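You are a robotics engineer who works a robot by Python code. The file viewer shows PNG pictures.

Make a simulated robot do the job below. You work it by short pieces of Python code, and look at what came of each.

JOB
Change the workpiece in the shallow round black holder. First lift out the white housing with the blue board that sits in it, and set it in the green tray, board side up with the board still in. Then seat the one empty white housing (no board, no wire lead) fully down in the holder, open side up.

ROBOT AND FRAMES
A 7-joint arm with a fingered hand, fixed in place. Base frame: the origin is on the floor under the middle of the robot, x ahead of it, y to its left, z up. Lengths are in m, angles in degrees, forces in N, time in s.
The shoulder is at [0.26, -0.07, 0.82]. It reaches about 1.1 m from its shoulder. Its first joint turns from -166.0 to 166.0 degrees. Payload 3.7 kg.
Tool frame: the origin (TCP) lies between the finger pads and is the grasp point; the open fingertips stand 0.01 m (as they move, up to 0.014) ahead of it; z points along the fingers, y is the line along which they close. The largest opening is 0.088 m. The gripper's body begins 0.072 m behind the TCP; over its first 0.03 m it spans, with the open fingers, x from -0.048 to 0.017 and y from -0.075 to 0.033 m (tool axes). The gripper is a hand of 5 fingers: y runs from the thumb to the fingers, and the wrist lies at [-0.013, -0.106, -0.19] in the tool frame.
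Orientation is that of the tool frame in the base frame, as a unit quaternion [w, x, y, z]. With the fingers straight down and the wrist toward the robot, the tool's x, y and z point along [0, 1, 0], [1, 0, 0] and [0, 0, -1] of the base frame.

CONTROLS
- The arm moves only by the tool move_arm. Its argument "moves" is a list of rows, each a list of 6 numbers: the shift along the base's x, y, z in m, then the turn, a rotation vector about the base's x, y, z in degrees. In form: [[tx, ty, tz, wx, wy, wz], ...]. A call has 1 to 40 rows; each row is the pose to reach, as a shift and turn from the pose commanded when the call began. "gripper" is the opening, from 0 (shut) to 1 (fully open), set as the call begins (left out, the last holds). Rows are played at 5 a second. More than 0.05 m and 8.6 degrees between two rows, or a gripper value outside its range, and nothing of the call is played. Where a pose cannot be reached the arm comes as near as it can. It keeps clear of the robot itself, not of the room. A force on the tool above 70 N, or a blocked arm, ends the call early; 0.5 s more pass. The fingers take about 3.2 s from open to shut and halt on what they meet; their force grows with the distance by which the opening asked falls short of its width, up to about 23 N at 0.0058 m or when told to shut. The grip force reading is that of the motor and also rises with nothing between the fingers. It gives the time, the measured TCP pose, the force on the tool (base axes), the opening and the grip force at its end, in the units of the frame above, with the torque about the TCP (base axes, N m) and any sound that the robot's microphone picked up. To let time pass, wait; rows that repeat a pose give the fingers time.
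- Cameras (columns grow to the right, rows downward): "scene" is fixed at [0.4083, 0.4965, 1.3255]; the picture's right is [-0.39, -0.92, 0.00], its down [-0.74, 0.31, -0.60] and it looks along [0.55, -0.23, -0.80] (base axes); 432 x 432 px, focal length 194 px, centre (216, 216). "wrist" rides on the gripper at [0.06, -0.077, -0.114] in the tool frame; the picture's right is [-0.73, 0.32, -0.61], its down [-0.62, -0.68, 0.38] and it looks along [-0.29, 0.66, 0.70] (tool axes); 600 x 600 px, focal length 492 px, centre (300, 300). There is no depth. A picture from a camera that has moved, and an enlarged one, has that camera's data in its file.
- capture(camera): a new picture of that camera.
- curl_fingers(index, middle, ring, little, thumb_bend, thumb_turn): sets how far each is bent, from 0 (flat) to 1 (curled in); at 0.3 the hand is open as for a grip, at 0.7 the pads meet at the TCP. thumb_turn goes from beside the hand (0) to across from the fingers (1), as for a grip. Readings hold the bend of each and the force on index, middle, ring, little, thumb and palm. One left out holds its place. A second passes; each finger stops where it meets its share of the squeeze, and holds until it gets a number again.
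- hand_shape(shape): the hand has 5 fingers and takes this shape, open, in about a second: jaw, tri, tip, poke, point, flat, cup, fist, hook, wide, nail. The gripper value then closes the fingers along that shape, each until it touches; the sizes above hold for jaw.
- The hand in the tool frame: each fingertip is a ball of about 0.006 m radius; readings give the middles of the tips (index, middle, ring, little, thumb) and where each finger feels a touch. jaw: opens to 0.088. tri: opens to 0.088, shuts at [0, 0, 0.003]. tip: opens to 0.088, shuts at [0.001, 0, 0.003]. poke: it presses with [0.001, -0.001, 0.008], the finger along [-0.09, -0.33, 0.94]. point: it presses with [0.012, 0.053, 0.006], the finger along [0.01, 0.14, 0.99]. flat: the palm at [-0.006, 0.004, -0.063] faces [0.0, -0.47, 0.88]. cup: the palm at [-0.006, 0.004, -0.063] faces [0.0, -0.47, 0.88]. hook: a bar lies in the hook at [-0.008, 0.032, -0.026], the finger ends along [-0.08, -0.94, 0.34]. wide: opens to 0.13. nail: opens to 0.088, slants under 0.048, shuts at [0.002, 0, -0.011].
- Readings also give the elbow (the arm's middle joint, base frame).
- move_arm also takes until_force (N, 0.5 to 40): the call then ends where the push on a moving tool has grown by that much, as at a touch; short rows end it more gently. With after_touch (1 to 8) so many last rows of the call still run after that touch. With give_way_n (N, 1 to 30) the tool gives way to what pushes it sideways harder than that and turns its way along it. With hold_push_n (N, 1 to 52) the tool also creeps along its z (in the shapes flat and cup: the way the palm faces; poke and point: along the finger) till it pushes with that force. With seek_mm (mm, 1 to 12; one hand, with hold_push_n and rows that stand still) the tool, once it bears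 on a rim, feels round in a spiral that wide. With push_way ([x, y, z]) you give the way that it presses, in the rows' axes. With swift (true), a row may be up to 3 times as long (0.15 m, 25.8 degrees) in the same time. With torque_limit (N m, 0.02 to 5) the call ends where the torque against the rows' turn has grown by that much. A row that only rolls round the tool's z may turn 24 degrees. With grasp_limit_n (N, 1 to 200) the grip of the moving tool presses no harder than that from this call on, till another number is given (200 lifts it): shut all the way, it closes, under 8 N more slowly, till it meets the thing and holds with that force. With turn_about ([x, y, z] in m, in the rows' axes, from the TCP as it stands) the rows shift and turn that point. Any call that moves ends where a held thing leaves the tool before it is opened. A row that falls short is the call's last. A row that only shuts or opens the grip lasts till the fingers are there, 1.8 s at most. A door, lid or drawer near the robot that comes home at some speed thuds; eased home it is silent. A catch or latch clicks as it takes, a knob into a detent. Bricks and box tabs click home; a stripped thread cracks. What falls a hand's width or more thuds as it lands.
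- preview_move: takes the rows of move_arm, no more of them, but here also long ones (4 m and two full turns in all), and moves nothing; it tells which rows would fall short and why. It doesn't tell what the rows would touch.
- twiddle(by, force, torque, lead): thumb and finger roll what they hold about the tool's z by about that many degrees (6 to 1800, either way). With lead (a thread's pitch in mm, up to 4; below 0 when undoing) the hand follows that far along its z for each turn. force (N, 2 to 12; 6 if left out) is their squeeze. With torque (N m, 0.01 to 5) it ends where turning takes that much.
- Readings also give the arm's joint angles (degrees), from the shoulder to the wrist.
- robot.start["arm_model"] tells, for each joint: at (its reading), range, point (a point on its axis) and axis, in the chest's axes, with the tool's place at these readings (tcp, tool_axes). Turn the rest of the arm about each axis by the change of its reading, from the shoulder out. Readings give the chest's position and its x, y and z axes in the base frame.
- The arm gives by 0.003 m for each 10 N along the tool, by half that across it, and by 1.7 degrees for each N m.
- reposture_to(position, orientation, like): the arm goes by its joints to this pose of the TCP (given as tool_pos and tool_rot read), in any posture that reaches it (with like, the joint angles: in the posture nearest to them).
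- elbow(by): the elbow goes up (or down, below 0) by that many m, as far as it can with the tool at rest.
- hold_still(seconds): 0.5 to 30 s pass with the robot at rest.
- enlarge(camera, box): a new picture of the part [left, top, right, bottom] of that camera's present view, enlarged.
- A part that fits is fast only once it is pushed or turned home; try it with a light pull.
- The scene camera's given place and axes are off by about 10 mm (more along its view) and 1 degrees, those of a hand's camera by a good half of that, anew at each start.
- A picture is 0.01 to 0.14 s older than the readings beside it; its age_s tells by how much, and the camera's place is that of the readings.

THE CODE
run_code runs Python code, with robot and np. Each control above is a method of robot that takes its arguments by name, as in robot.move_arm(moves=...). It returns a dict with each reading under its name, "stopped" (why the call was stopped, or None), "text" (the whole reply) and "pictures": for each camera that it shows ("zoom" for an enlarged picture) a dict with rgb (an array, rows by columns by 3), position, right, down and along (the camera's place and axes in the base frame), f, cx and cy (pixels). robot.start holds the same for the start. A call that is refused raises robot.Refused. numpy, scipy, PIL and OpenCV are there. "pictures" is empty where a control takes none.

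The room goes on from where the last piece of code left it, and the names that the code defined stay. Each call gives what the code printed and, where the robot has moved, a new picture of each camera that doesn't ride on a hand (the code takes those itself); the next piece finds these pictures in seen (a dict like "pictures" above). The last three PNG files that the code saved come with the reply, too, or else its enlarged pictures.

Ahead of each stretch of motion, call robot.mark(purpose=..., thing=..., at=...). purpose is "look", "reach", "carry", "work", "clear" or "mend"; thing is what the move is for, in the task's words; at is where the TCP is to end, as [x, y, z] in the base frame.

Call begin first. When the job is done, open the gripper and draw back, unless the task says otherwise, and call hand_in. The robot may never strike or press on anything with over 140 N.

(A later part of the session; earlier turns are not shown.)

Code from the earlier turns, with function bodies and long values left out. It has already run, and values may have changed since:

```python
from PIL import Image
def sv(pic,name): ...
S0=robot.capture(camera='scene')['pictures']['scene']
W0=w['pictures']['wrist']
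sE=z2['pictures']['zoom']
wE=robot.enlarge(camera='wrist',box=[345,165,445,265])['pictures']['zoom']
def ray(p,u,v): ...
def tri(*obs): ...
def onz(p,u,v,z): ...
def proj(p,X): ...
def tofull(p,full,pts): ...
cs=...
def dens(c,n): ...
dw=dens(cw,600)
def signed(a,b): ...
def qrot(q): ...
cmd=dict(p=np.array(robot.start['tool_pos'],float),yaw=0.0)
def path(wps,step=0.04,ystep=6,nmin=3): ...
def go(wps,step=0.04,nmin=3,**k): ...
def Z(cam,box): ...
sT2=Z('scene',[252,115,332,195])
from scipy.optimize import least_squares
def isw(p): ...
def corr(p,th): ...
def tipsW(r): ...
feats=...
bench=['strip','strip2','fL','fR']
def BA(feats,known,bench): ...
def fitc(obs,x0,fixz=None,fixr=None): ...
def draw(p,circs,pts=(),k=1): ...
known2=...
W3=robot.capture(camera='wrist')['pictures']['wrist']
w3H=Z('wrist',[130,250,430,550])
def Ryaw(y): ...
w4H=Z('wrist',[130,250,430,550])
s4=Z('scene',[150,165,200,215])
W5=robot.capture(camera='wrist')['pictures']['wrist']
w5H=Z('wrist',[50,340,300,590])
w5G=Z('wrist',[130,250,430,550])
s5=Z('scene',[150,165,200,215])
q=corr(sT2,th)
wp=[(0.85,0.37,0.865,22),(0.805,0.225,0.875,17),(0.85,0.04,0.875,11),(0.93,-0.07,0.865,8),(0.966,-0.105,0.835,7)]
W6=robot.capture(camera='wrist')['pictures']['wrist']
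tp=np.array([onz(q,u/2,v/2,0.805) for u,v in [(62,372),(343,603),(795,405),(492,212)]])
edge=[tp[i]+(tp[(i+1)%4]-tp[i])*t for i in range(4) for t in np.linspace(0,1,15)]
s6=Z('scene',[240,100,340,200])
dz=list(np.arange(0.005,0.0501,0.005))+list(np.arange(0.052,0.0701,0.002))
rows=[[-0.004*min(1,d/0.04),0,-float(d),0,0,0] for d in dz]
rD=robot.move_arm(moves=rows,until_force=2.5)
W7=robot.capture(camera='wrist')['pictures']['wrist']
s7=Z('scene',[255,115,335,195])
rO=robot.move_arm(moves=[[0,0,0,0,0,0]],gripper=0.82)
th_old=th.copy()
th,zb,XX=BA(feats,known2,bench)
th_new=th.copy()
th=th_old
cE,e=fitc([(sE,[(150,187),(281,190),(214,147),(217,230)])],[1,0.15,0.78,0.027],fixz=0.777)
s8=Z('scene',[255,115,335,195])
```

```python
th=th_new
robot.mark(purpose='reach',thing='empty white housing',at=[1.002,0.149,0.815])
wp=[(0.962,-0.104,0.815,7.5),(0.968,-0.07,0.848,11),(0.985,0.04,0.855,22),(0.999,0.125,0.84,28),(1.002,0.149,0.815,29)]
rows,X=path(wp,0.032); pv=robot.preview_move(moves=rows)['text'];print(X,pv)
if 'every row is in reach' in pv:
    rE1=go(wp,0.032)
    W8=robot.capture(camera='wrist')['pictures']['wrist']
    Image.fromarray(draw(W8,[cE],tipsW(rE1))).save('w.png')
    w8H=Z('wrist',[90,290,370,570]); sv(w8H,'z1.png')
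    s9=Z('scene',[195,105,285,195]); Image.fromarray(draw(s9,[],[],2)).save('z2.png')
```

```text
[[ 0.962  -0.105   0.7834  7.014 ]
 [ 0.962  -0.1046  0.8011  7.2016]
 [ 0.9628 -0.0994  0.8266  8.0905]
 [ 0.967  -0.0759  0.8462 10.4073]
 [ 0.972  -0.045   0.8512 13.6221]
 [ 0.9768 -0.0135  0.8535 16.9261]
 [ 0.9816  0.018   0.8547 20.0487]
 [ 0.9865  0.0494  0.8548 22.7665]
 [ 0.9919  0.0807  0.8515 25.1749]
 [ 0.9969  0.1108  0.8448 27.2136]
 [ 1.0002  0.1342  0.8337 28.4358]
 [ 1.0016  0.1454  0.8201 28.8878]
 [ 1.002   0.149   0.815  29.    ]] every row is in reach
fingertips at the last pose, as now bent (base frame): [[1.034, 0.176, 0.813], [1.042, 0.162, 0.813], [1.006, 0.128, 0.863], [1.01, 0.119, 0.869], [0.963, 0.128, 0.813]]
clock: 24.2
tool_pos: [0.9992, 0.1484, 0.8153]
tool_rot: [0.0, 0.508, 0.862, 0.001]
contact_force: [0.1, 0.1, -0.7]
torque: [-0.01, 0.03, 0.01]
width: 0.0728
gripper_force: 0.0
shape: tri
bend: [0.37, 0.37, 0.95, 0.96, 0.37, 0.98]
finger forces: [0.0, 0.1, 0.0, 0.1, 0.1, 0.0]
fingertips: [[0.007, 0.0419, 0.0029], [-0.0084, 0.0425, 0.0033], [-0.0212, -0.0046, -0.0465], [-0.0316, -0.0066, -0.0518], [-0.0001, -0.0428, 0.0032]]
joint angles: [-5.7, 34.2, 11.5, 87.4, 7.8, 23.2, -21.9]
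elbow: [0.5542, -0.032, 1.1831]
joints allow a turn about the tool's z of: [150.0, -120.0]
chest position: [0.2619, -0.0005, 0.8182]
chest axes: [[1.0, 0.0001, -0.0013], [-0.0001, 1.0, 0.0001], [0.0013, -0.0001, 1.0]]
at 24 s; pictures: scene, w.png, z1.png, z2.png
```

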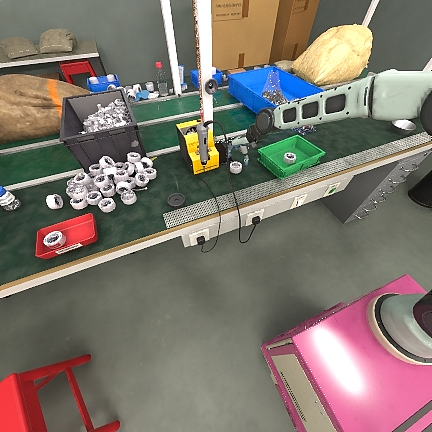

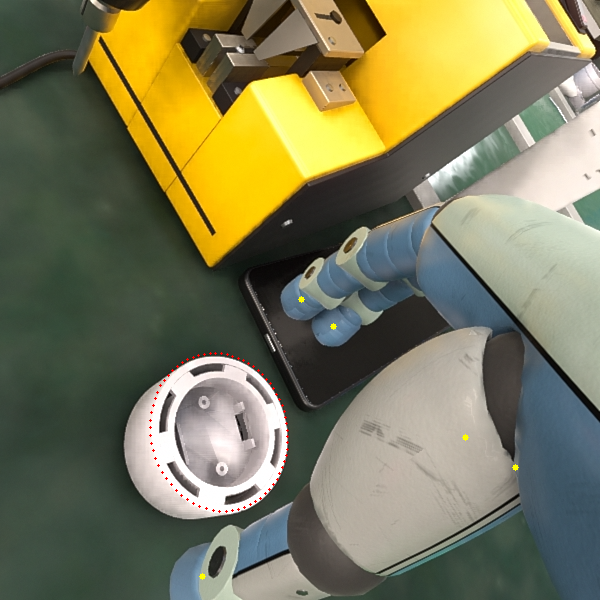

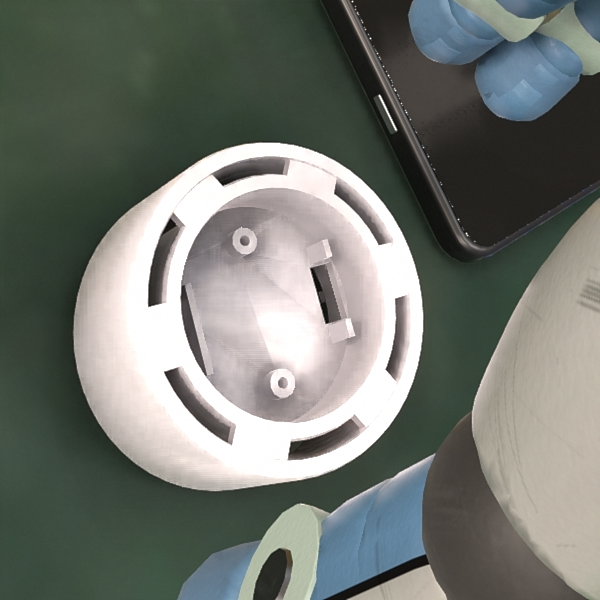

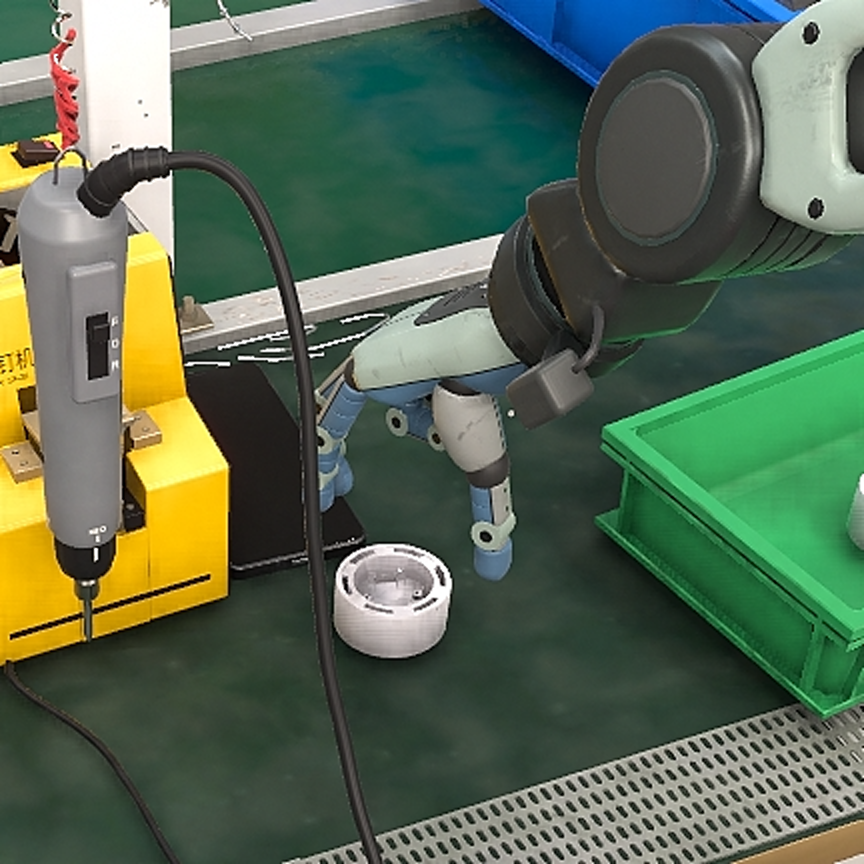

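```python
e8=[(w8H,[(270,143),(424,315),(280,476),(133,290),(180,178),(360,180),(380,432),(175,420)])]
print(fitc(e8,[1,0.15,0.78,0.026],fixr=0.0262))
print(fitc(e8,[1,0.15,0.78,0.026],fixz=0.777))
cE,e=fitc(e8+[(sE,[(150,187),(281,190),(214,147),(217,230)])],[1,0.15,0.78,0.026]);print(cE,e)
print('phone',[onz(corr(W8,th),u,v,0.760) for u,v in [(246,275),(305,405)]], tri((corr(w8H,th),386,114),(corr(sE,th),111,167)))
print('feeder',tri((corr(W8,th),210,267),(corr(sE,th),29,207)))
print('tcp by cam',W8['position']-Ryaw(29).apply([0.06,-0.077,-0.114]))
# where the first housing sat in the hand, by the same camera model
g,e=fitc([(w5G,[((258-130)*2,(319-250)*2),((194-130)*2,(400-250)*2),((330-130)*2,(358-250)*2),((349-130)*2,(400-250)*2),((220-130)*2,(470-250)*2),((215-130)*2,(336-250)*2)])],[0.92,0.44,0.84,0.026],fixr=0.0262)
print(g,e,Ryaw(25).inv().apply(g[:3]-(W5['position']-Ryaw(25).apply([0.06,-0.077,-0.114]))))
Image.fromarray(np.hstack([draw(w8H,[cE,[cE[0],cE[1],cE[2]-0.024,cE[3]]]),draw(w5G,[g,[g[0],g[1],g[2]-0.024,g[3]]])])).save('z1.png')
```

```text
(array([1.0067, 0.1488, 0.7756, 0.0262]), np.float64(0.3672620458759629))
(array([1.0059, 0.1489, 0.777 , 0.026 ]), np.float64(0.3653727927141852))
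[1.007  0.1488 0.7755 0.0263] 0.592957024155346
phone [array([1.063 , 0.2011, 0.76  ]), array([1.057 , 0.1374, 0.76  ])] (array([1.064 , 0.1687, 0.7509]), [np.float64(3.0498097894542504e-05), np.float64(3.049809789481265e-05)])
feeder (array([1.053 , 0.2119, 0.7517]), [np.float64(0.0003830899907330527), np.float64(0.0003830899907333161)])
tcp by cam [0.9986 0.1484 0.8134]
[0.9252 0.444  0.8361 0.0262] 0.5244754011941126 [ 0.0004  0.0019 -0.0031]
at 24 s; pictures: z1.png
```

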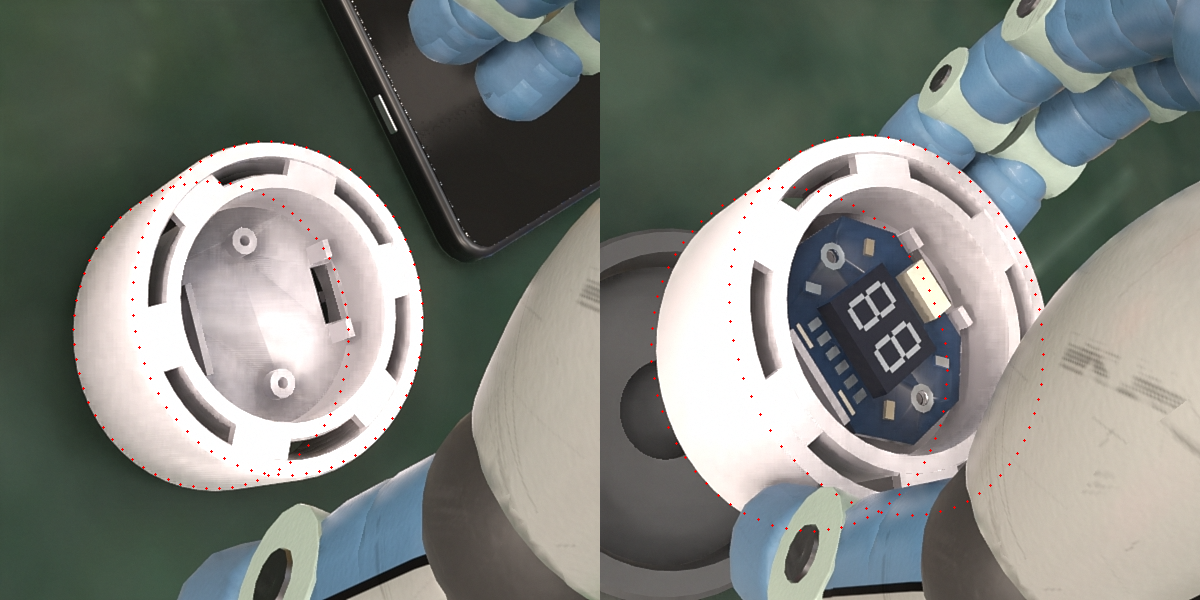

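```python
robot.mark(purpose='reach',thing='empty white housing',at=[1.0055,0.1475,0.7725])
t=cmd['p']+[0.005,-0.001,-0.042]
rE2=go([(*t,29)],0.016)
W9=robot.capture(camera='wrist')['pictures']['wrist']
w9H=Z('wrist',[130,250,430,550])
Image.fromarray(np.hstack([draw(w9H,[cE]),w5G['rgb']])).save('z1.png')
print('tcp by cam',W9['position']-Ryaw(29).apply([0.06,-0.077,-0.114]))
```

```text
clock: 25.5
tool_pos: [1.0058, 0.1466, 0.7742]
tool_rot: [0.0, 0.508, 0.862, 0.001]
contact_force: [-0.3, -0.2, -1.1]
torque: [0.0, 0.02, 0.02]
width: 0.0728
gripper_force: 0.1
shape: tri
bend: [0.37, 0.37, 0.95, 0.96, 0.37, 0.98]
finger forces: [0.0, 0.0, 0.0, 0.0, 0.1, 0.1]
fingertips: [[0.007, 0.0419, 0.0029], [-0.0084, 0.0425, 0.0033], [-0.0212, -0.0046, -0.0465], [-0.0316, -0.0066, -0.0518], [-0.0001, -0.0428, 0.0032]]
joint angles: [-5.1, 37.3, 12.2, 88.2, 7.7, 19.4, -22.9]
elbow: [0.5737, -0.0292, 1.166]
joints allow a turn about the tool's z of: [150.0, -120.0]
chest position: [0.2619, -0.0005, 0.8182]
chest axes: [[1.0, 0.0, -0.0014], [0.0, 1.0, 0.0001], [0.0014, -0.0001, 1.0]]
tcp by cam [1.0033 0.1477 0.773 ]
at 26 s; pictures: scene, z1.png
```

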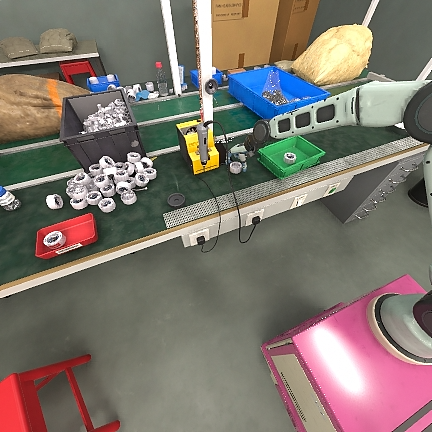

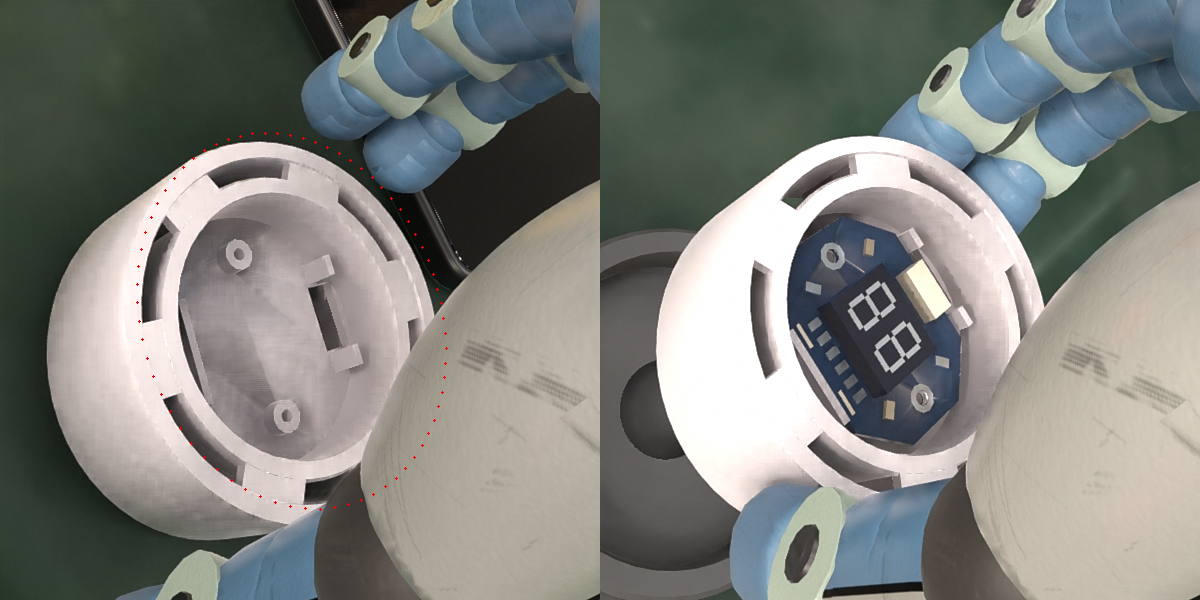

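```python
robot.mark(purpose='reach',thing='empty white housing',at=[1.005,0.1475,0.773])
rG2=robot.move_arm(moves=[[0,0,0,0,0,0]],gripper=0.0,grasp_limit_n=12); print(rG2['text'])
w10=Z('wrist',[130,250,430,550])
Image.fromarray(np.hstack([w10['rgb'],w5G['rgb']])).save('z1.png')
print(cmd)
# clearance of the planned carry from the cable
cab=np.array([tri((corr(S0,th),*c),(corr(W0,th),*dw[i]))[0] for c,i in zip(cs[[1,3,4,5,6,7]],[14,84,118,172,212,277])]+[[0.82,0.23,0.755]])
cabd=np.vstack([np.linspace(cab[i],cab[i+1],20) for i in range(len(cab)-1)])
body=[((0,0,0.01),0.03),((0.007,0.04,-0.02),0.012),((0.01,0.025,-0.07),0.02),((0.062,-0.082,-0.12),0.028),((-0.013,-0.106,-0.19),0.06),((-0.013,-0.04,-0.12),0.045),((0,-0.035,-0.03),0.015)]
c=cmd['p']
wp=[(c[0]-0.002,c[1]-0.001,0.80,29),(0.96,0.135,0.84,29),(0.86,0.145,0.862,28),(0.805,0.23,0.868,27),(0.835,0.35,0.86,26),(0.90,0.425,0.838,25),(0.925,0.4435,0.805,25)]
rows,X=path(wp,0.038)
for x in X: print(x,[round(float(np.linalg.norm(cabd-(x[:3]+Ryaw(x[3]).apply(b)),axis=1).min()-r_),3) for b,r_ in body])
print(robot.preview_move(moves=rows)['text'])
```

```text
clock: 27.4
tool_pos: [1.0057, 0.1465, 0.7741]
tool_rot: [0.0, 0.508, 0.862, 0.0]
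contact_force: [0.5, 0.2, -0.2]
mean force: [0.02, 0.18, -0.19]
torque: [-0.01, -0.02, 0.0]
width: 0.0451
gripper_force: 11.8
shape: tri
bend: [0.5, 0.51, 0.98, 0.99, 0.48, 1.0]
finger forces: [6.3, 5.9, 0.1, 0.0, 12.2, 0.1]
fingertips: [[0.0074, 0.0278, 0.003], [-0.0078, 0.0275, 0.003], [-0.0215, -0.0048, -0.0494], [-0.03, -0.0061, -0.0559], [0.0003, -0.031, 0.0034]]
touch: [[0.007, 0.0251, 0.0032], [-0.0057, 0.0226, 0.003], -, -, [0.0003, -0.0274, 0.0031]]
joint angles: [-5.2, 37.3, 12.1, 88.2, 7.7, 19.5, -22.9]
elbow: [0.5737, -0.0292, 1.166]
joints allow a turn about the tool's z of: [150.0, -120.0]
chest position: [0.2619, -0.0005, 0.8182]
chest axes: [[1.0, 0.0, -0.0014], [0.0, 1.0, 0.0001], [0.0014, -0.0001, 1.0]]
{'p': array([1.007, 0.148, 0.773]), 'yaw': np.float64(29.0)}
[ 1.0068  0.1479  0.7804 29.    ] [0.116, 0.132, 0.098, 0.046, 0.09, 0.074, 0.109]
[ 1.0048  0.1469  0.8013 29.    ] [0.106, 0.124, 0.09, 0.05, 0.096, 0.067, 0.104]
[ 0.9861  0.14    0.825  29.    ] [0.091, 0.104, 0.07, 0.069, 0.116, 0.071, 0.099]
[ 0.9539  0.1351  0.8423 28.991 ] [0.075, 0.08, 0.058, 0.098, 0.141, 0.084, 0.098]
[ 0.9174  0.137   0.8523 28.7242] [0.065, 0.06, 0.053, 0.127, 0.162, 0.096, 0.103]
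[ 0.8804  0.1411  0.8591 28.2803] [0.066, 0.055, 0.061, 0.159, 0.183, 0.113, 0.117]
[ 0.8454  0.1531  0.8638 27.7996] [0.071, 0.06, 0.077, 0.187, 0.202, 0.13, 0.13]
[ 0.8214  0.1821  0.8664 27.4513] [0.068, 0.064, 0.086, 0.204, 0.208, 0.134, 0.132]
[ 0.8066  0.2168  0.8678 27.1259] [0.065, 0.074, 0.097, 0.217, 0.209, 0.136, 0.133]
[ 0.8069  0.2545  0.8675 26.781 ] [0.067, 0.085, 0.104, 0.22, 0.201, 0.131, 0.129]
[ 0.8146  0.2915  0.8655 26.4958] [0.076, 0.102, 0.115, 0.221, 0.191, 0.126, 0.129]
[ 0.8261  0.3275  0.8625 26.2128] [0.093, 0.124, 0.131, 0.225, 0.183, 0.126, 0.134]
[ 0.8412  0.3619  0.8584 25.8526] [0.114, 0.15, 0.151, 0.23, 0.176, 0.129, 0.144]
[ 0.8643  0.3913  0.8524 25.3922] [0.134, 0.173, 0.169, 0.231, 0.163, 0.132, 0.154]
[ 0.8901  0.4164  0.8432 25.0446] [0.155, 0.196, 0.187, 0.232, 0.15, 0.137, 0.165]
[ 0.9107  0.4337  0.8275 25.    ] [0.172, 0.215, 0.202, 0.233, 0.141, 0.142, 0.175]
[ 0.9214  0.4413  0.8111 25.    ] [0.181, 0.224, 0.21, 0.232, 0.138, 0.144, 0.18]
[ 0.925   0.4435  0.805  25.    ] [0.184, 0.228, 0.212, 0.232, 0.137, 0.145, 0.182]
every row is in reach
fingertips at the last pose, as now bent (base frame): [[0.946, 0.462, 0.803], [0.952, 0.448, 0.803], [0.928, 0.422, 0.856], [0.931, 0.414, 0.862], [0.896, 0.431, 0.803]]
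at 27 s; pictures: scene, z1.png
```

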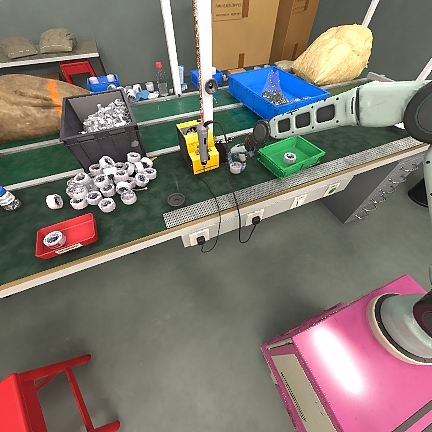

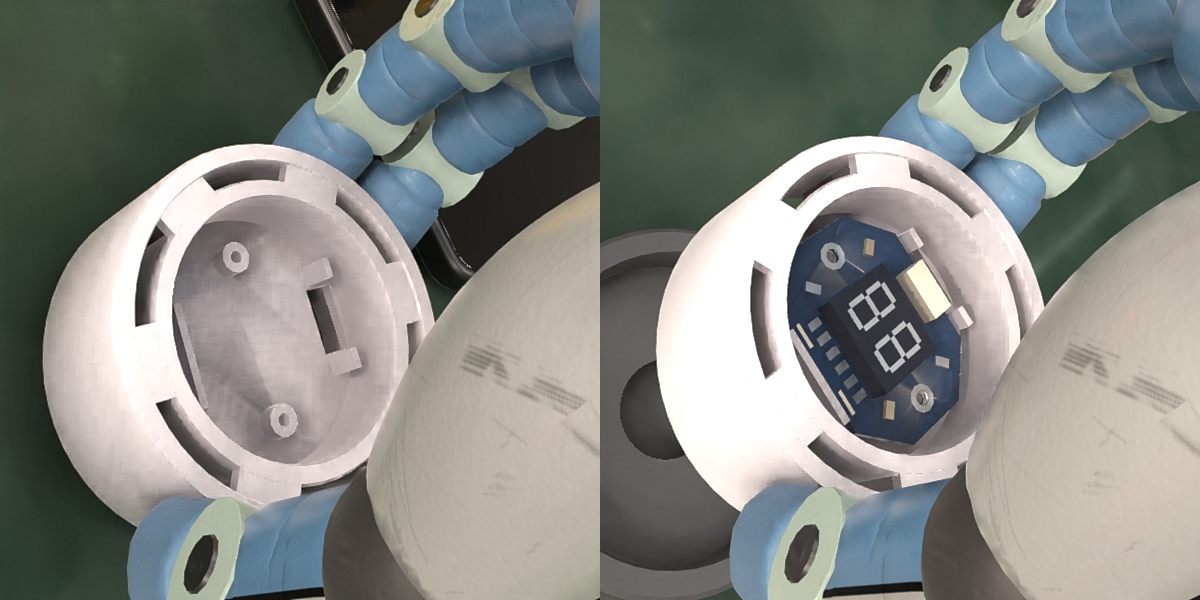

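```python
robot.mark(purpose='carry',thing='empty white housing',at=[0.925,0.444,0.779])
wp[-2]=(0.905,0.428,0.835,25); wp[-1]=(0.9265,0.443,0.799,25)
rC=go(wp,0.038)
W11=robot.capture(camera='wrist')['pictures']['wrist']
w11=Z('wrist',[90,290,370,570]); sv(w11,'z1.png')
s11=Z('scene',[150,165,200,215]); Image.fromarray(draw(s11,[],[],2)).save('z2.png')
print('tcp by cam',W11['position']-Ryaw(25).apply([0.06,-0.077,-0.114]))
```

```text
clock: 32.3
tool_pos: [0.924, 0.4419, 0.8009]
tool_rot: [0.0, 0.537, 0.843, 0.0]
contact_force: [0.9, 0.2, 0.0]
torque: [0.0, 0.03, 0.01]
width: 0.0447
gripper_force: 12.1
shape: tri
bend: [0.5, 0.51, 1.0, 1.0, 0.49, 1.0]
finger forces: [6.5, 5.7, 0.0, 0.1, 12.2, 0.1]
fingertips: [[0.0074, 0.0278, 0.003], [-0.0078, 0.0275, 0.003], [-0.0209, -0.0028, -0.0546], [-0.0318, -0.0052, -0.0603], [0.0011, -0.0319, 0.0027]]
touch: [[0.0068, 0.0244, 0.0025], [-0.0066, 0.0235, 0.0025], -, -, [0.0, -0.0273, 0.0031]]
joint angles: [-41.3, 41.9, -4.9, 74.6, -10.8, 27.7, 21.7]
elbow: [0.519, 0.1523, 1.1398]
joints allow a turn about the tool's z of: [90.0, -100.0]
chest position: [0.2618, -0.0, 0.8182]
chest axes: [[1.0, 0.0, -0.0013], [0.0, 1.0, -0.0006], [0.0013, 0.0006, 1.0]]
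tcp by cam [0.923  0.4422 0.8003]
at 32 s; pictures: scene, z1.png, z2.png
```

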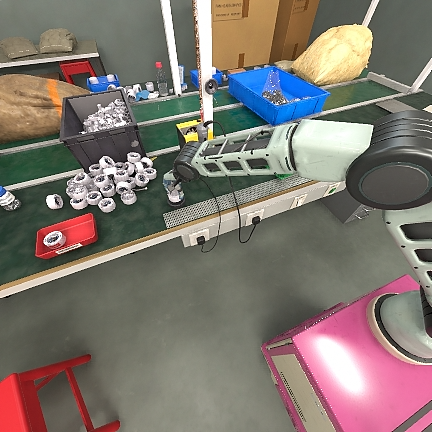

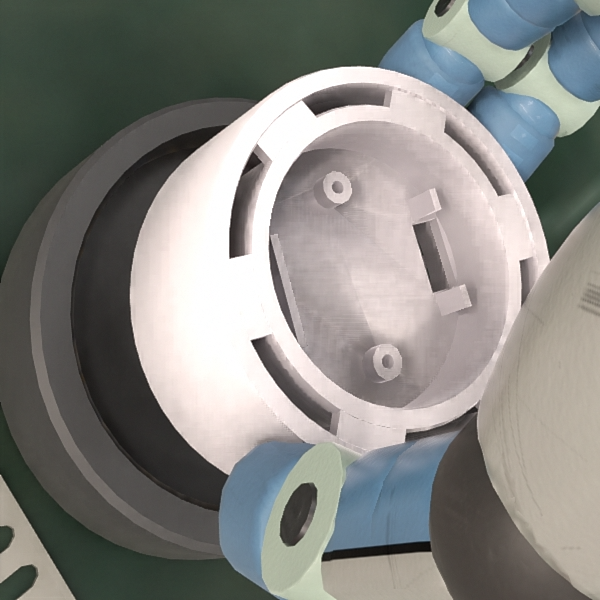

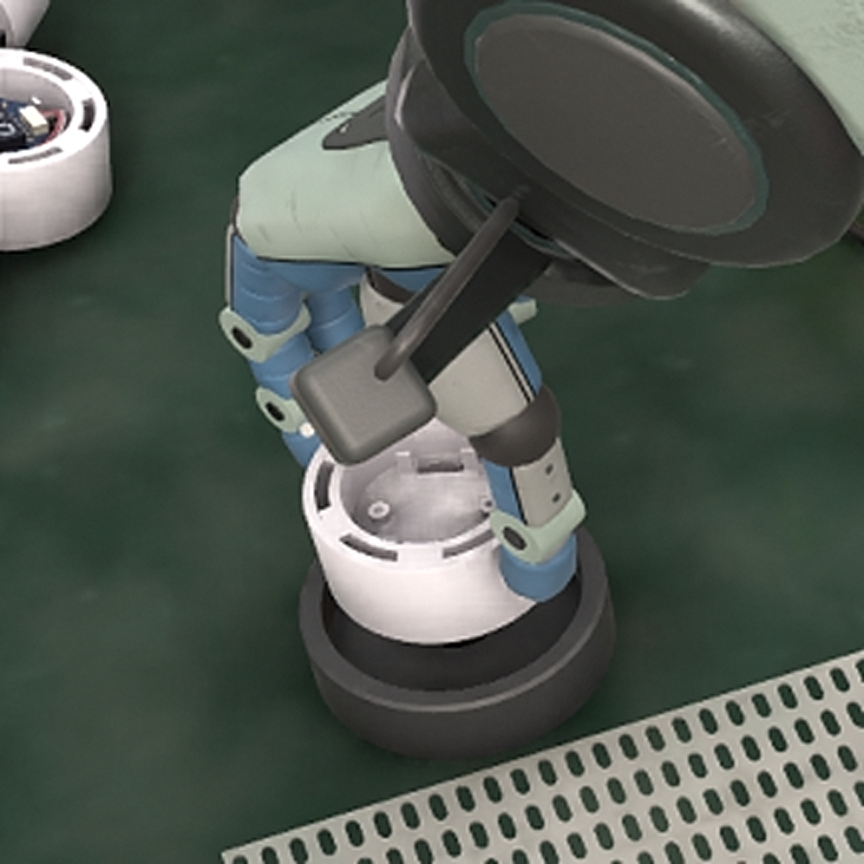

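```python
in5=[(w5H,[(104,275),(275,469),(260,86),(150,150),(135,385),(200,446),(200,105)])]
s5in=[(s5,[(u/2,v/2) for u,v in [(323,612),(440,690),(582,575),(540,655),(360,548),(360,670)]])]
hi,e=fitc(in5+s5in,[0.925,0.444,0.767,0.028]);print('holder inner',hi,e)
print(fitc(in5,[0.925,0.444,0.767,0.028],fixz=0.767),fitc(s5in,[0.925,0.444,0.767,0.028],fixz=0.767))
in11=[(w11,[(71,315),(215,127),(100,205),(150,153),(97,415),(150,477),(215,509)])]
print('holder in w11',fitc(in11,[0.925,0.444,0.767,0.028],fixz=0.767),fitc(in11,[0.925,0.444,0.767,0.028],fixr=hi[3]))
t11=[(w11,[(365,66),(213,245),(260,112),(480,112),(545,245),(255,380),(310,74),(520,170)])]
g2,e=fitc(t11,[0.925,0.444,0.80,0.026],fixr=0.0262);print('held',g2,e)
b11=[(w11,[(131,290),(160,195),(150,385),(215,465)])]
print('held bottom',fitc(b11,[0.925,0.444,0.78,0.026],fixr=0.0262,fixz=g2[2]-0.024))
print('held scene',fitc([(s11,[(u/2,v/2) for u,v in [(303,497),(410,568),(340,550),(480,552),(320,450)]])],[0.925,0.444,0.80,0.026],fixz=g2[2],fixr=0.0262))
h2,_=fitc(in11,[0.925,0.444,0.767,0.028],fixz=0.767)
Image.fromarray(np.hstack([draw(w11,[g2,h2,[g2[0],g2[1],g2[2]-0.024,g2[3]]]),draw(w5H,[hi])])).save('z1.png')
Image.fromarray(draw(s11,[g2,h2,[g2[0],g2[1],g2[2]-0.024,g2[3]]],k=2)).save('z2.png')
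```

```text
holder inner [0.9239 0.4445 0.7668 0.0281] 1.4404654533052181
(array([0.9247, 0.4442, 0.767 , 0.0288]), np.float64(0.16899889121146233)) (array([0.9234, 0.4445, 0.767 , 0.0278]), np.float64(0.953118048230131))
holder in w11 (array([0.9238, 0.4441, 0.767 , 0.0287]), np.float64(0.11375891729105067)) (array([0.922 , 0.4445, 0.7701, 0.0281]), np.float64(0.11148652110463952))
held [0.9238 0.4431 0.8039 0.0262] 0.8492238287045283
held bottom (array([0.9236, 0.4426, 0.7799, 0.0262]), np.float64(0.12711688580108876))
held scene (array([0.9241, 0.4436, 0.8039, 0.0262]), np.float64(0.7098496184535681))
at 32 s; pictures: z1.png, z2.png
```

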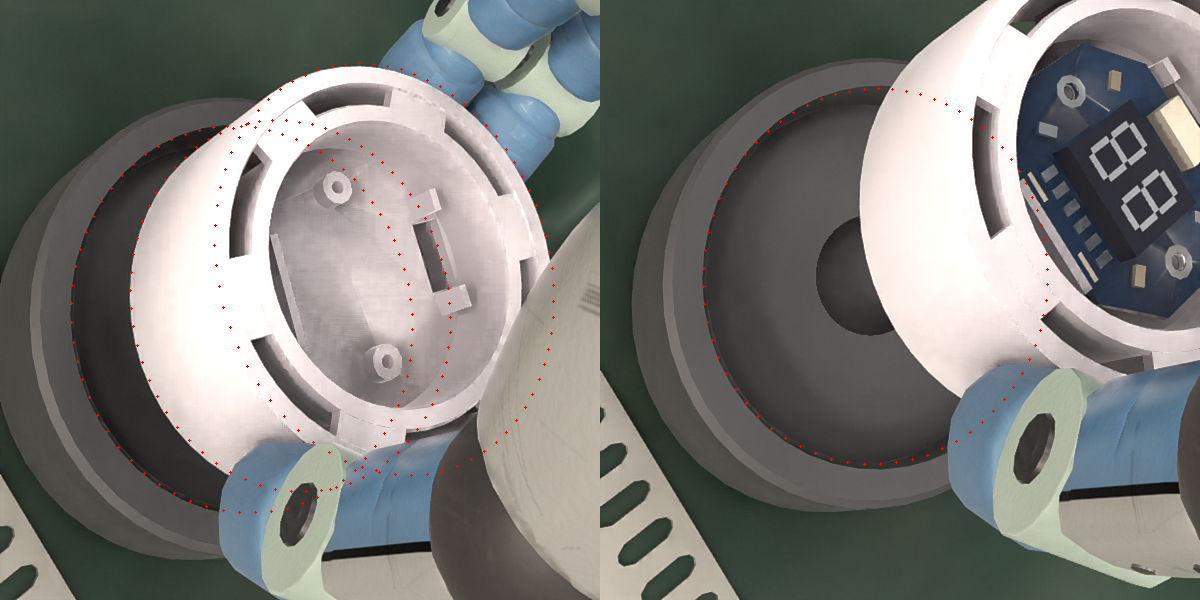

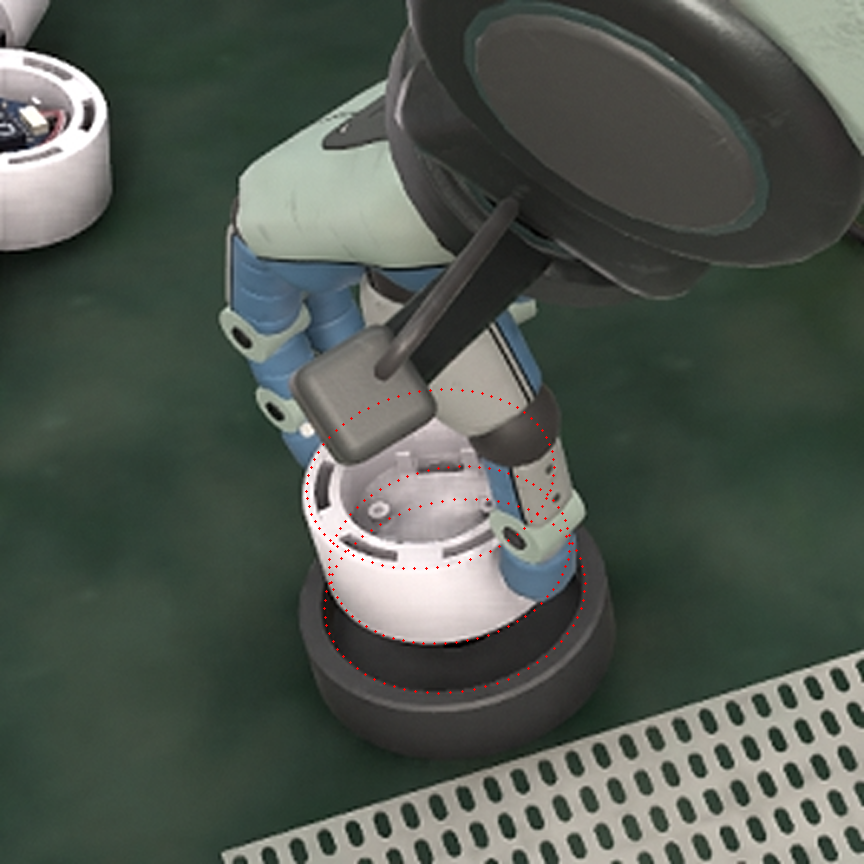

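```python
robot.mark(purpose='carry',thing='empty white housing',at=[0.9245,0.4435,0.779])
dz=[0.003,0.007,0.011,0.014,0.0165,0.0185,0.020,0.0215,0.023,0.0245,0.026,0.027]
rows=[[0.0005*min(1,d/0.007),0.0012*min(1,d/0.007),-d,0,0,0] for d in dz]
rS=robot.move_arm(moves=rows,until_force=4);print(rS['text'])
w12=Z('wrist',[130,250,430,550])
Image.fromarray(np.hstack([w12['rgb'],w4H['rgb']])).save('z1.png')
s12=Z('scene',[150,165,200,215]); Image.fromarray(np.hstack([draw(s12,[],[],1.5),draw(s4,[],[],1.5)])).save('z2.png')
print('tcp by cam',w12['position']-Ryaw(25).apply([0.06,-0.077,-0.114]))
```

```text
clock: 34.2
tool_pos: [0.9257, 0.4432, 0.7848]
tool_rot: [0.0, 0.537, 0.843, 0.0]
contact_force: [0.4, -0.1, 2.2]
torque: [0.0, 0.08, 0.0]
width: 0.0443
gripper_force: 11.8
shape: tri
bend: [0.5, 0.51, 1.0, 1.0, 0.5, 1.0]
finger forces: [7.2, 5.6, 0.0, 0.0, 12.2, 0.0]
fingertips: [[0.0074, 0.0278, 0.003], [-0.0074, 0.0269, 0.0043], [-0.0209, -0.0028, -0.0546], [-0.0318, -0.0052, -0.0603], [-0.0003, -0.0309, 0.0018]]
touch: [[0.0069, 0.0243, 0.0029], [-0.0067, 0.0228, 0.0033], -, -, [0.0003, -0.0262, 0.0018]]
joint angles: [-41.6, 43.0, -5.2, 75.1, -10.9, 26.2, 22.1]
elbow: [0.5237, 0.1576, 1.1332]
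joints allow a turn about the tool's z of: [90.0, -100.0]
chest position: [0.2618, -0.0, 0.8182]
chest axes: [[1.0, 0.0, -0.0012], [0.0, 1.0, -0.0005], [0.0012, 0.0005, 1.0]]
stopped in row 7: the force on the tool changed by as much as was asked; the commanded pose now lies on the row's line, as far along as the tool got
tcp by cam [0.924  0.4447 0.7827]
at 34 s; pictures: scene, z1.png, z2.png
```

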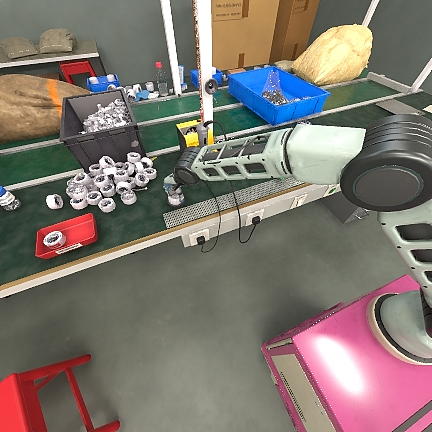

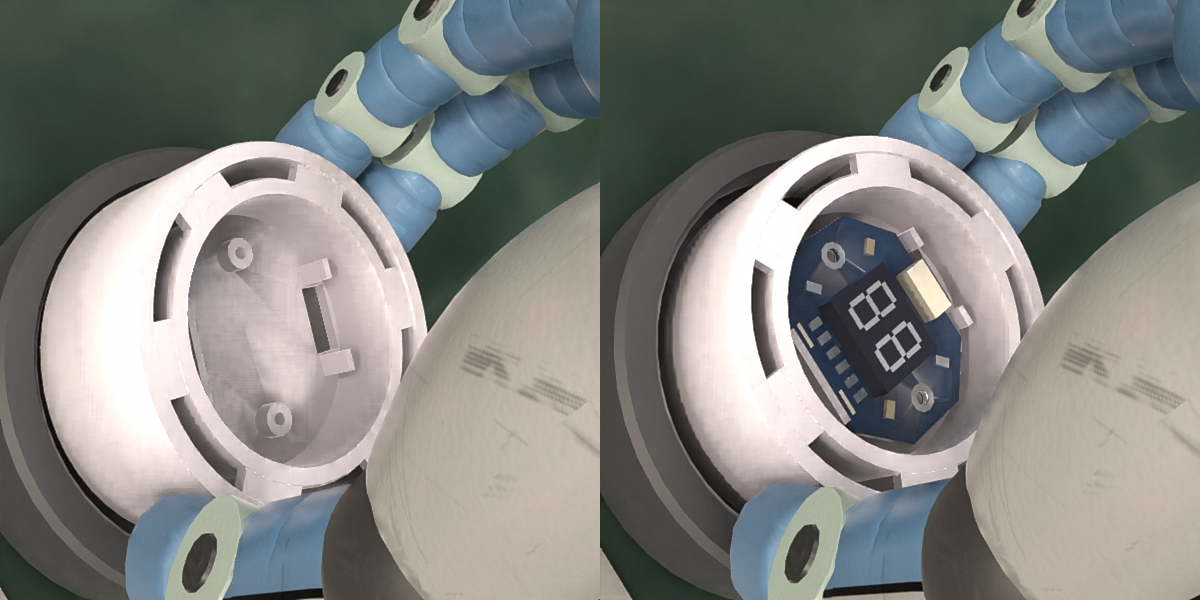

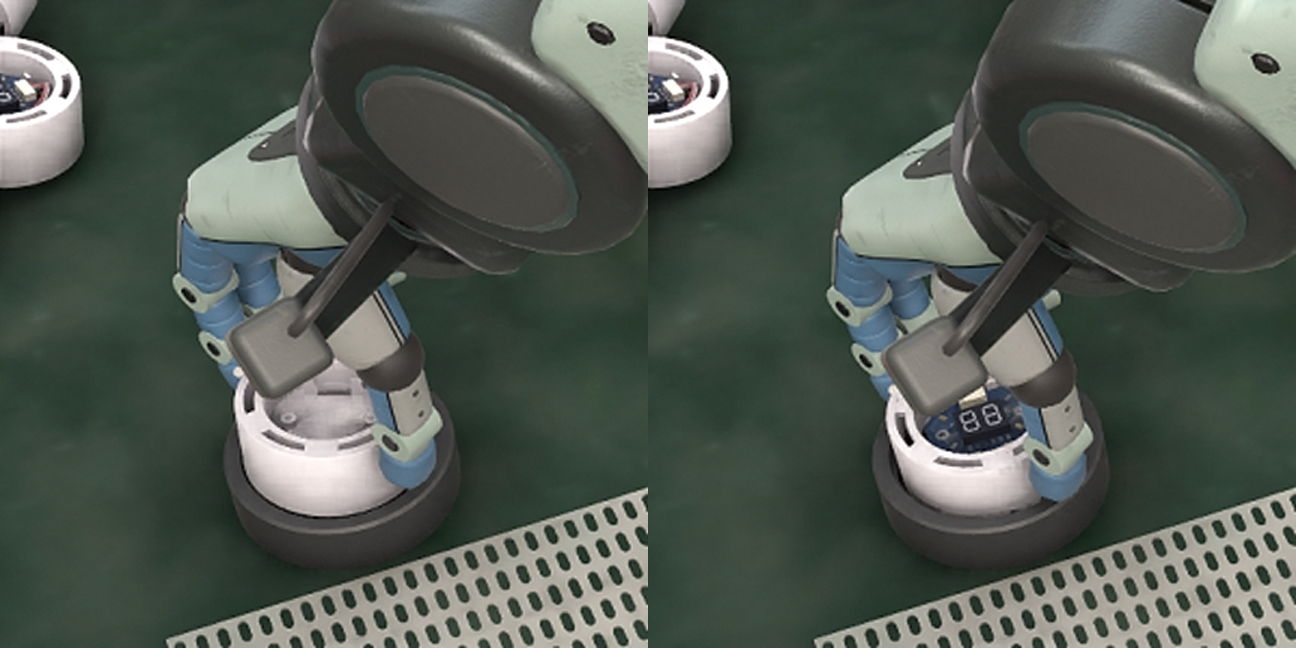

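```python
w13=Z('wrist',[110,300,370,560]); Image.fromarray(draw(w13,[],[],2)).save('z1.png')
s13=Z('scene',[160,183,192,215]); Image.fromarray(draw(s13,[],[],2)).save('z2.png')
w14=Z('wrist',[130,325,230,425]); sv(w14,'z3.png')
```

```text
at 34 s; pictures: z1.png, z2.png, z3.png
```

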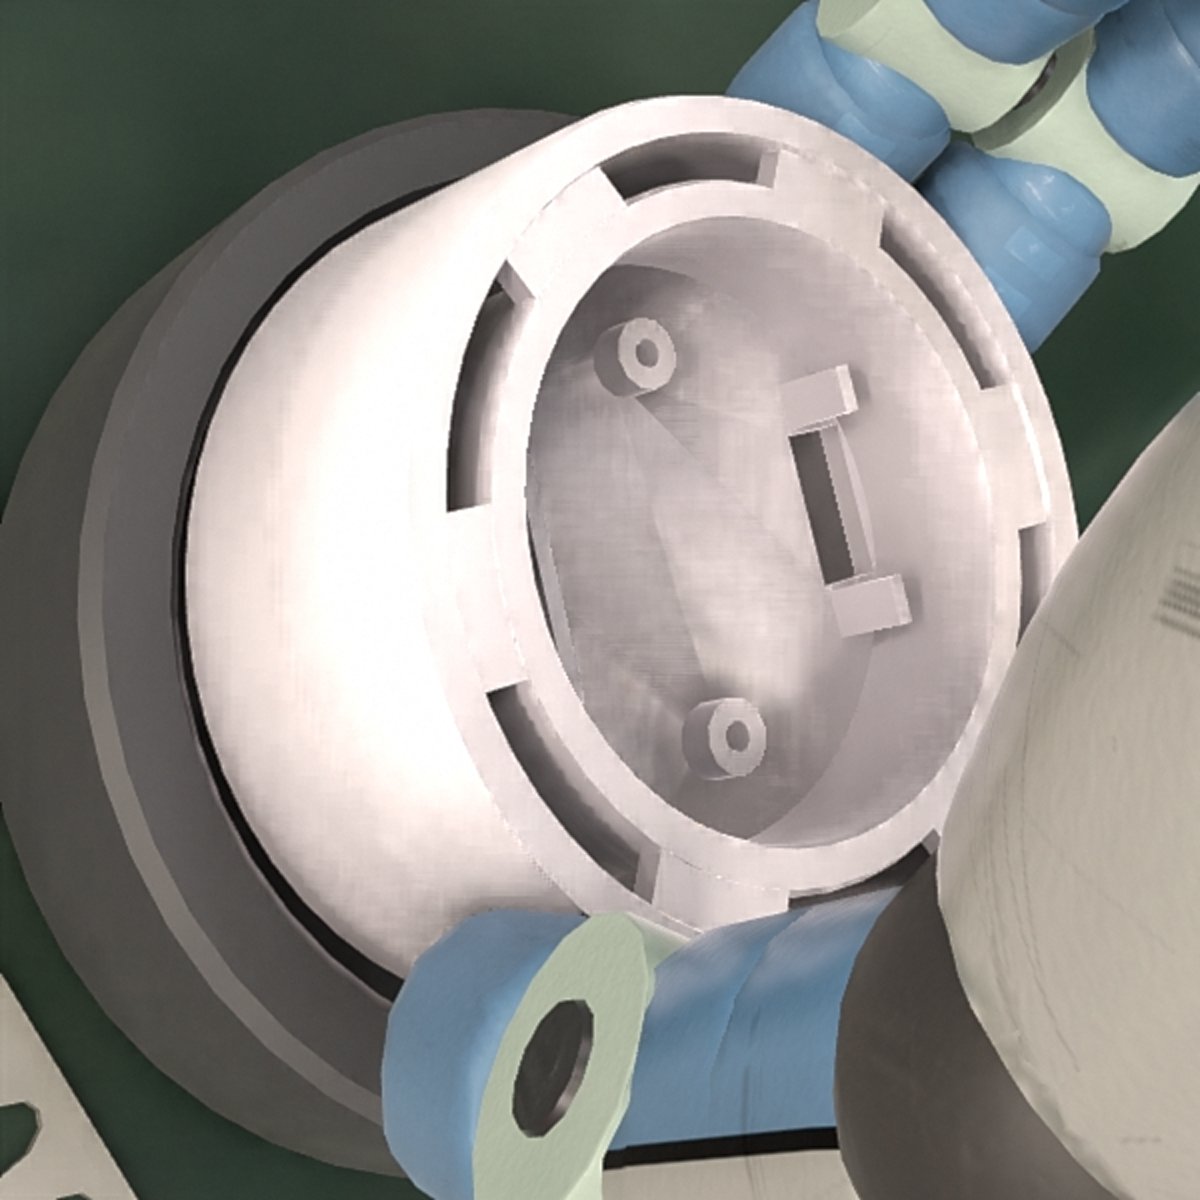

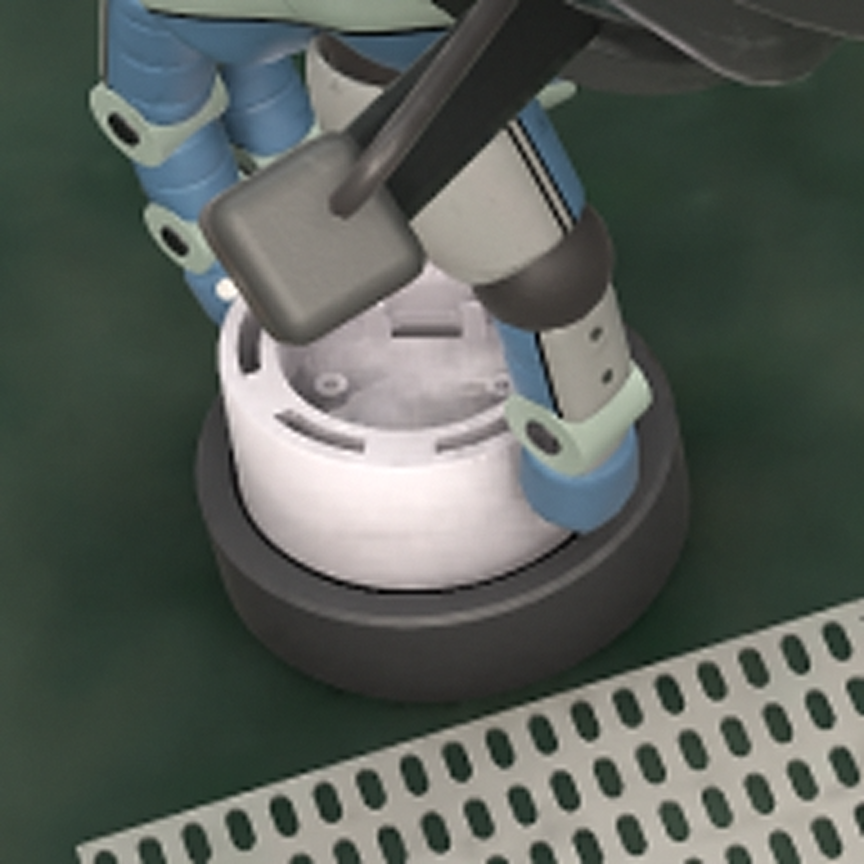

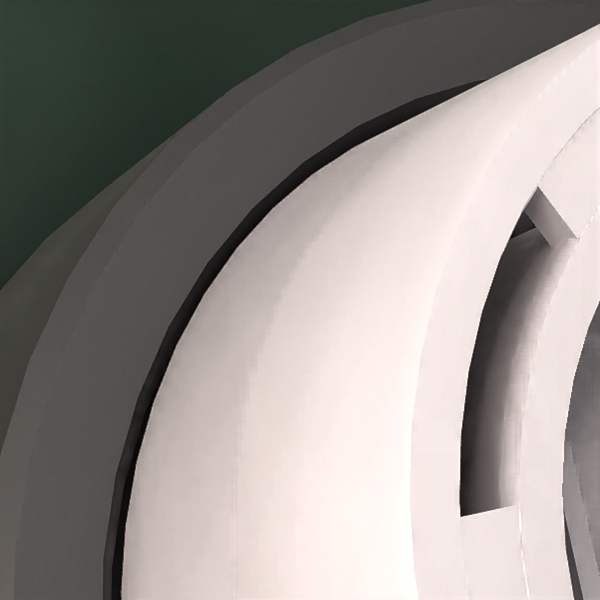

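```python
def fitcyl(groups,x0,h=0.024,r=0.0262):
    def res(x):
        n=np.array([x[3],x[4],1.]);n/=np.linalg.norm(n);R=[]
        for p,kind,pts in groups:
            c=x[:3]-(n*h if kind=='bot' else 0); rr={'in':x[5],'top':r,'bot':x[6]}[kind]
            for u,v in pts:
                o,d=ray(corr(p,th),u,v);P=o+d*((c-o)@n)/(d@n);R.append(np.linalg.norm(P-c)-rr)
        return np.r_[R,(x[5]-0.0195)*0.01,(x[6]-r)*0.5]*1000
    s=least_squares(res,np.r_[x0,0,0,0.0195,r],x_scale=0.01);n=np.array([s.x[3],s.x[4],1.]);n/=np.linalg.norm(n)
    print('top',s.x[:3],'bot',s.x[:3]-n*h,'n',n,'tilt',np.degrees(np.arccos(n[2])),'rin,rbot',s.x[5:],'err',np.abs(s.fun).max());return s.x
hf=lambda L:[(u/2,v/2) for u,v in L]
G=[(w13,'top',hf([(700,95),(850,135),(960,230),(1040,365),(1078,520),(413,480)])),(w13,'in',hf([(735,216),(600,278),(526,470),(570,680),(680,812),(790,847),(920,790),(993,560),(955,380),(860,258)])),(w13,'bot',hf([(186,590),(205,420),(270,305),(215,760),(290,890),(390,975)]))]
fitcyl(G,[0.924,0.444,0.786])
hin=[(w13,hf([(176,600),(192,440),(260,310),(340,230),(440,184),(205,760),(290,910),(385,997)]))]
print(fitc(hin,[0.925,0.444,0.767,0.028],fixz=0.767),fitc(hin,[0.925,0.444,0.767,0.028],fixz=0.765))
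print('holder multi', fitc(hin+in11+in5,[0.925,0.444,0.767,0.028]))
print('before');fitcyl([(w11,'top',[(365,66),(480,112),(545,245),(310,74),(520,170)]),(w11,'in',[(375,120),(270,235),(507,280),(405,409),(300,153),(305,355),(470,170),(480,370)]),(w11,'bot',b11[0][1])],[0.924,0.444,0.80])
print('first');fitcyl([(w4H,'top',[(262,136),(350,160),(400,210),(440,295)]),(w4H,'in',[(275,187),(188,300),(420,335),(320,454),(215,213),(230,415),(375,230)])],[0.924,0.444,0.78])
```

```text
top [0.9245 0.4447 0.7862] bot [0.9237 0.4476 0.7623] n [ 0.0358 -0.1177  0.9924] tilt 7.0649885654215066 rin,rbot [0.0184 0.0263] err 0.5892054729037879
(array([0.9234, 0.4457, 0.767 , 0.0282]), np.float64(0.12257846612360665)) (array([0.9246, 0.4454, 0.765 , 0.0287]), np.float64(0.12449175247578048))
holder multi (array([0.9286, 0.4435, 0.7587, 0.0303]), np.float64(0.7221107846471647))
before
top [0.923  0.4431 0.8037] bot [0.924  0.4434 0.7797] n [-0.0426 -0.0122  0.999 ] tilt 2.5386916211308055 rin,rbot [0.0183 0.0259] err 0.7431586277230791
first
top [0.9277 0.4433 0.7819] bot [0.9278 0.443  0.7579] n [-0.0079  0.0141  0.9999] tilt 0.9297006952576967 rin,rbot [0.0192 0.0262] err 0.8141400051297696
at 34 s; pictures: none, as the robot has not moved
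```

```python
robot.mark(purpose='mend',thing='empty white housing',at=[0.925,0.443,0.779])
rows=[[0.0005,-0.0015,0,0,0,0],[0.001,-0.0028,0,0,0,0],[0.001,-0.0028,-0.001,0,0,0],[0.0009,-0.0023,-0.002,0,0,0],[0.0007,-0.0018,-0.003,0,0,0],[0.0005,-0.0013,-0.004,0,0,0],[0.0005,-0.001,-0.005,0,0,0],[0.0005,-0.001,-0.006,0,0,0],[0.0005,-0.001,-0.007,0,0,0]]
rS2=robot.move_arm(moves=rows,until_force=6);print(rS2['text'])
w15=Z('wrist',[130,250,430,550])
Image.fromarray(np.hstack([w15['rgb'],w4H['rgb']])).save('z1.png')
s15=Z('scene',[150,165,200,215]); Image.fromarray(np.hstack([draw(s15,[],[],1.5),draw(s4,[],[],1.5)])).save('z2.png')
print('tcp by cam',w15['position']-Ryaw(25).apply([0.06,-0.077,-0.114]))
```

```text
clock: 36.3
tool_pos: [0.9262, 0.4439, 0.7801]
tool_rot: [0.001, 0.536, 0.844, 0.002]
contact_force: [-0.5, -0.7, 4.2]
torque: [-0.03, 0.02, 0.02]
width: 0.0443
gripper_force: 12.3
shape: tri
bend: [0.5, 0.51, 1.0, 1.0, 0.48, 1.0]
finger forces: [6.2, 6.3, 0.0, 0.0, 12.2, 0.1]
fingertips: [[0.0077, 0.028, 0.0033], [-0.0076, 0.0274, 0.004], [-0.0209, -0.0028, -0.0546], [-0.0318, -0.0052, -0.0603], [0.0, -0.0306, 0.0033]]
touch: [[0.0067, 0.0246, 0.0035], [-0.0066, 0.0233, 0.0038], -, -, [0.0009, -0.028, 0.0035]]
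joint angles: [-41.6, 43.4, -5.3, 75.1, -11.0, 25.7, 22.3]
elbow: [0.5268, 0.1589, 1.1279]
joints allow a turn about the tool's z of: [90.0, -110.0]
chest position: [0.2617, -0.0001, 0.8183]
chest axes: [[1.0, 0.0, -0.0011], [0.0, 1.0, -0.0005], [0.0011, 0.0005, 1.0]]
tcp by cam [0.9253 0.4453 0.7787]
at 36 s; pictures: scene, z1.png, z2.png
```

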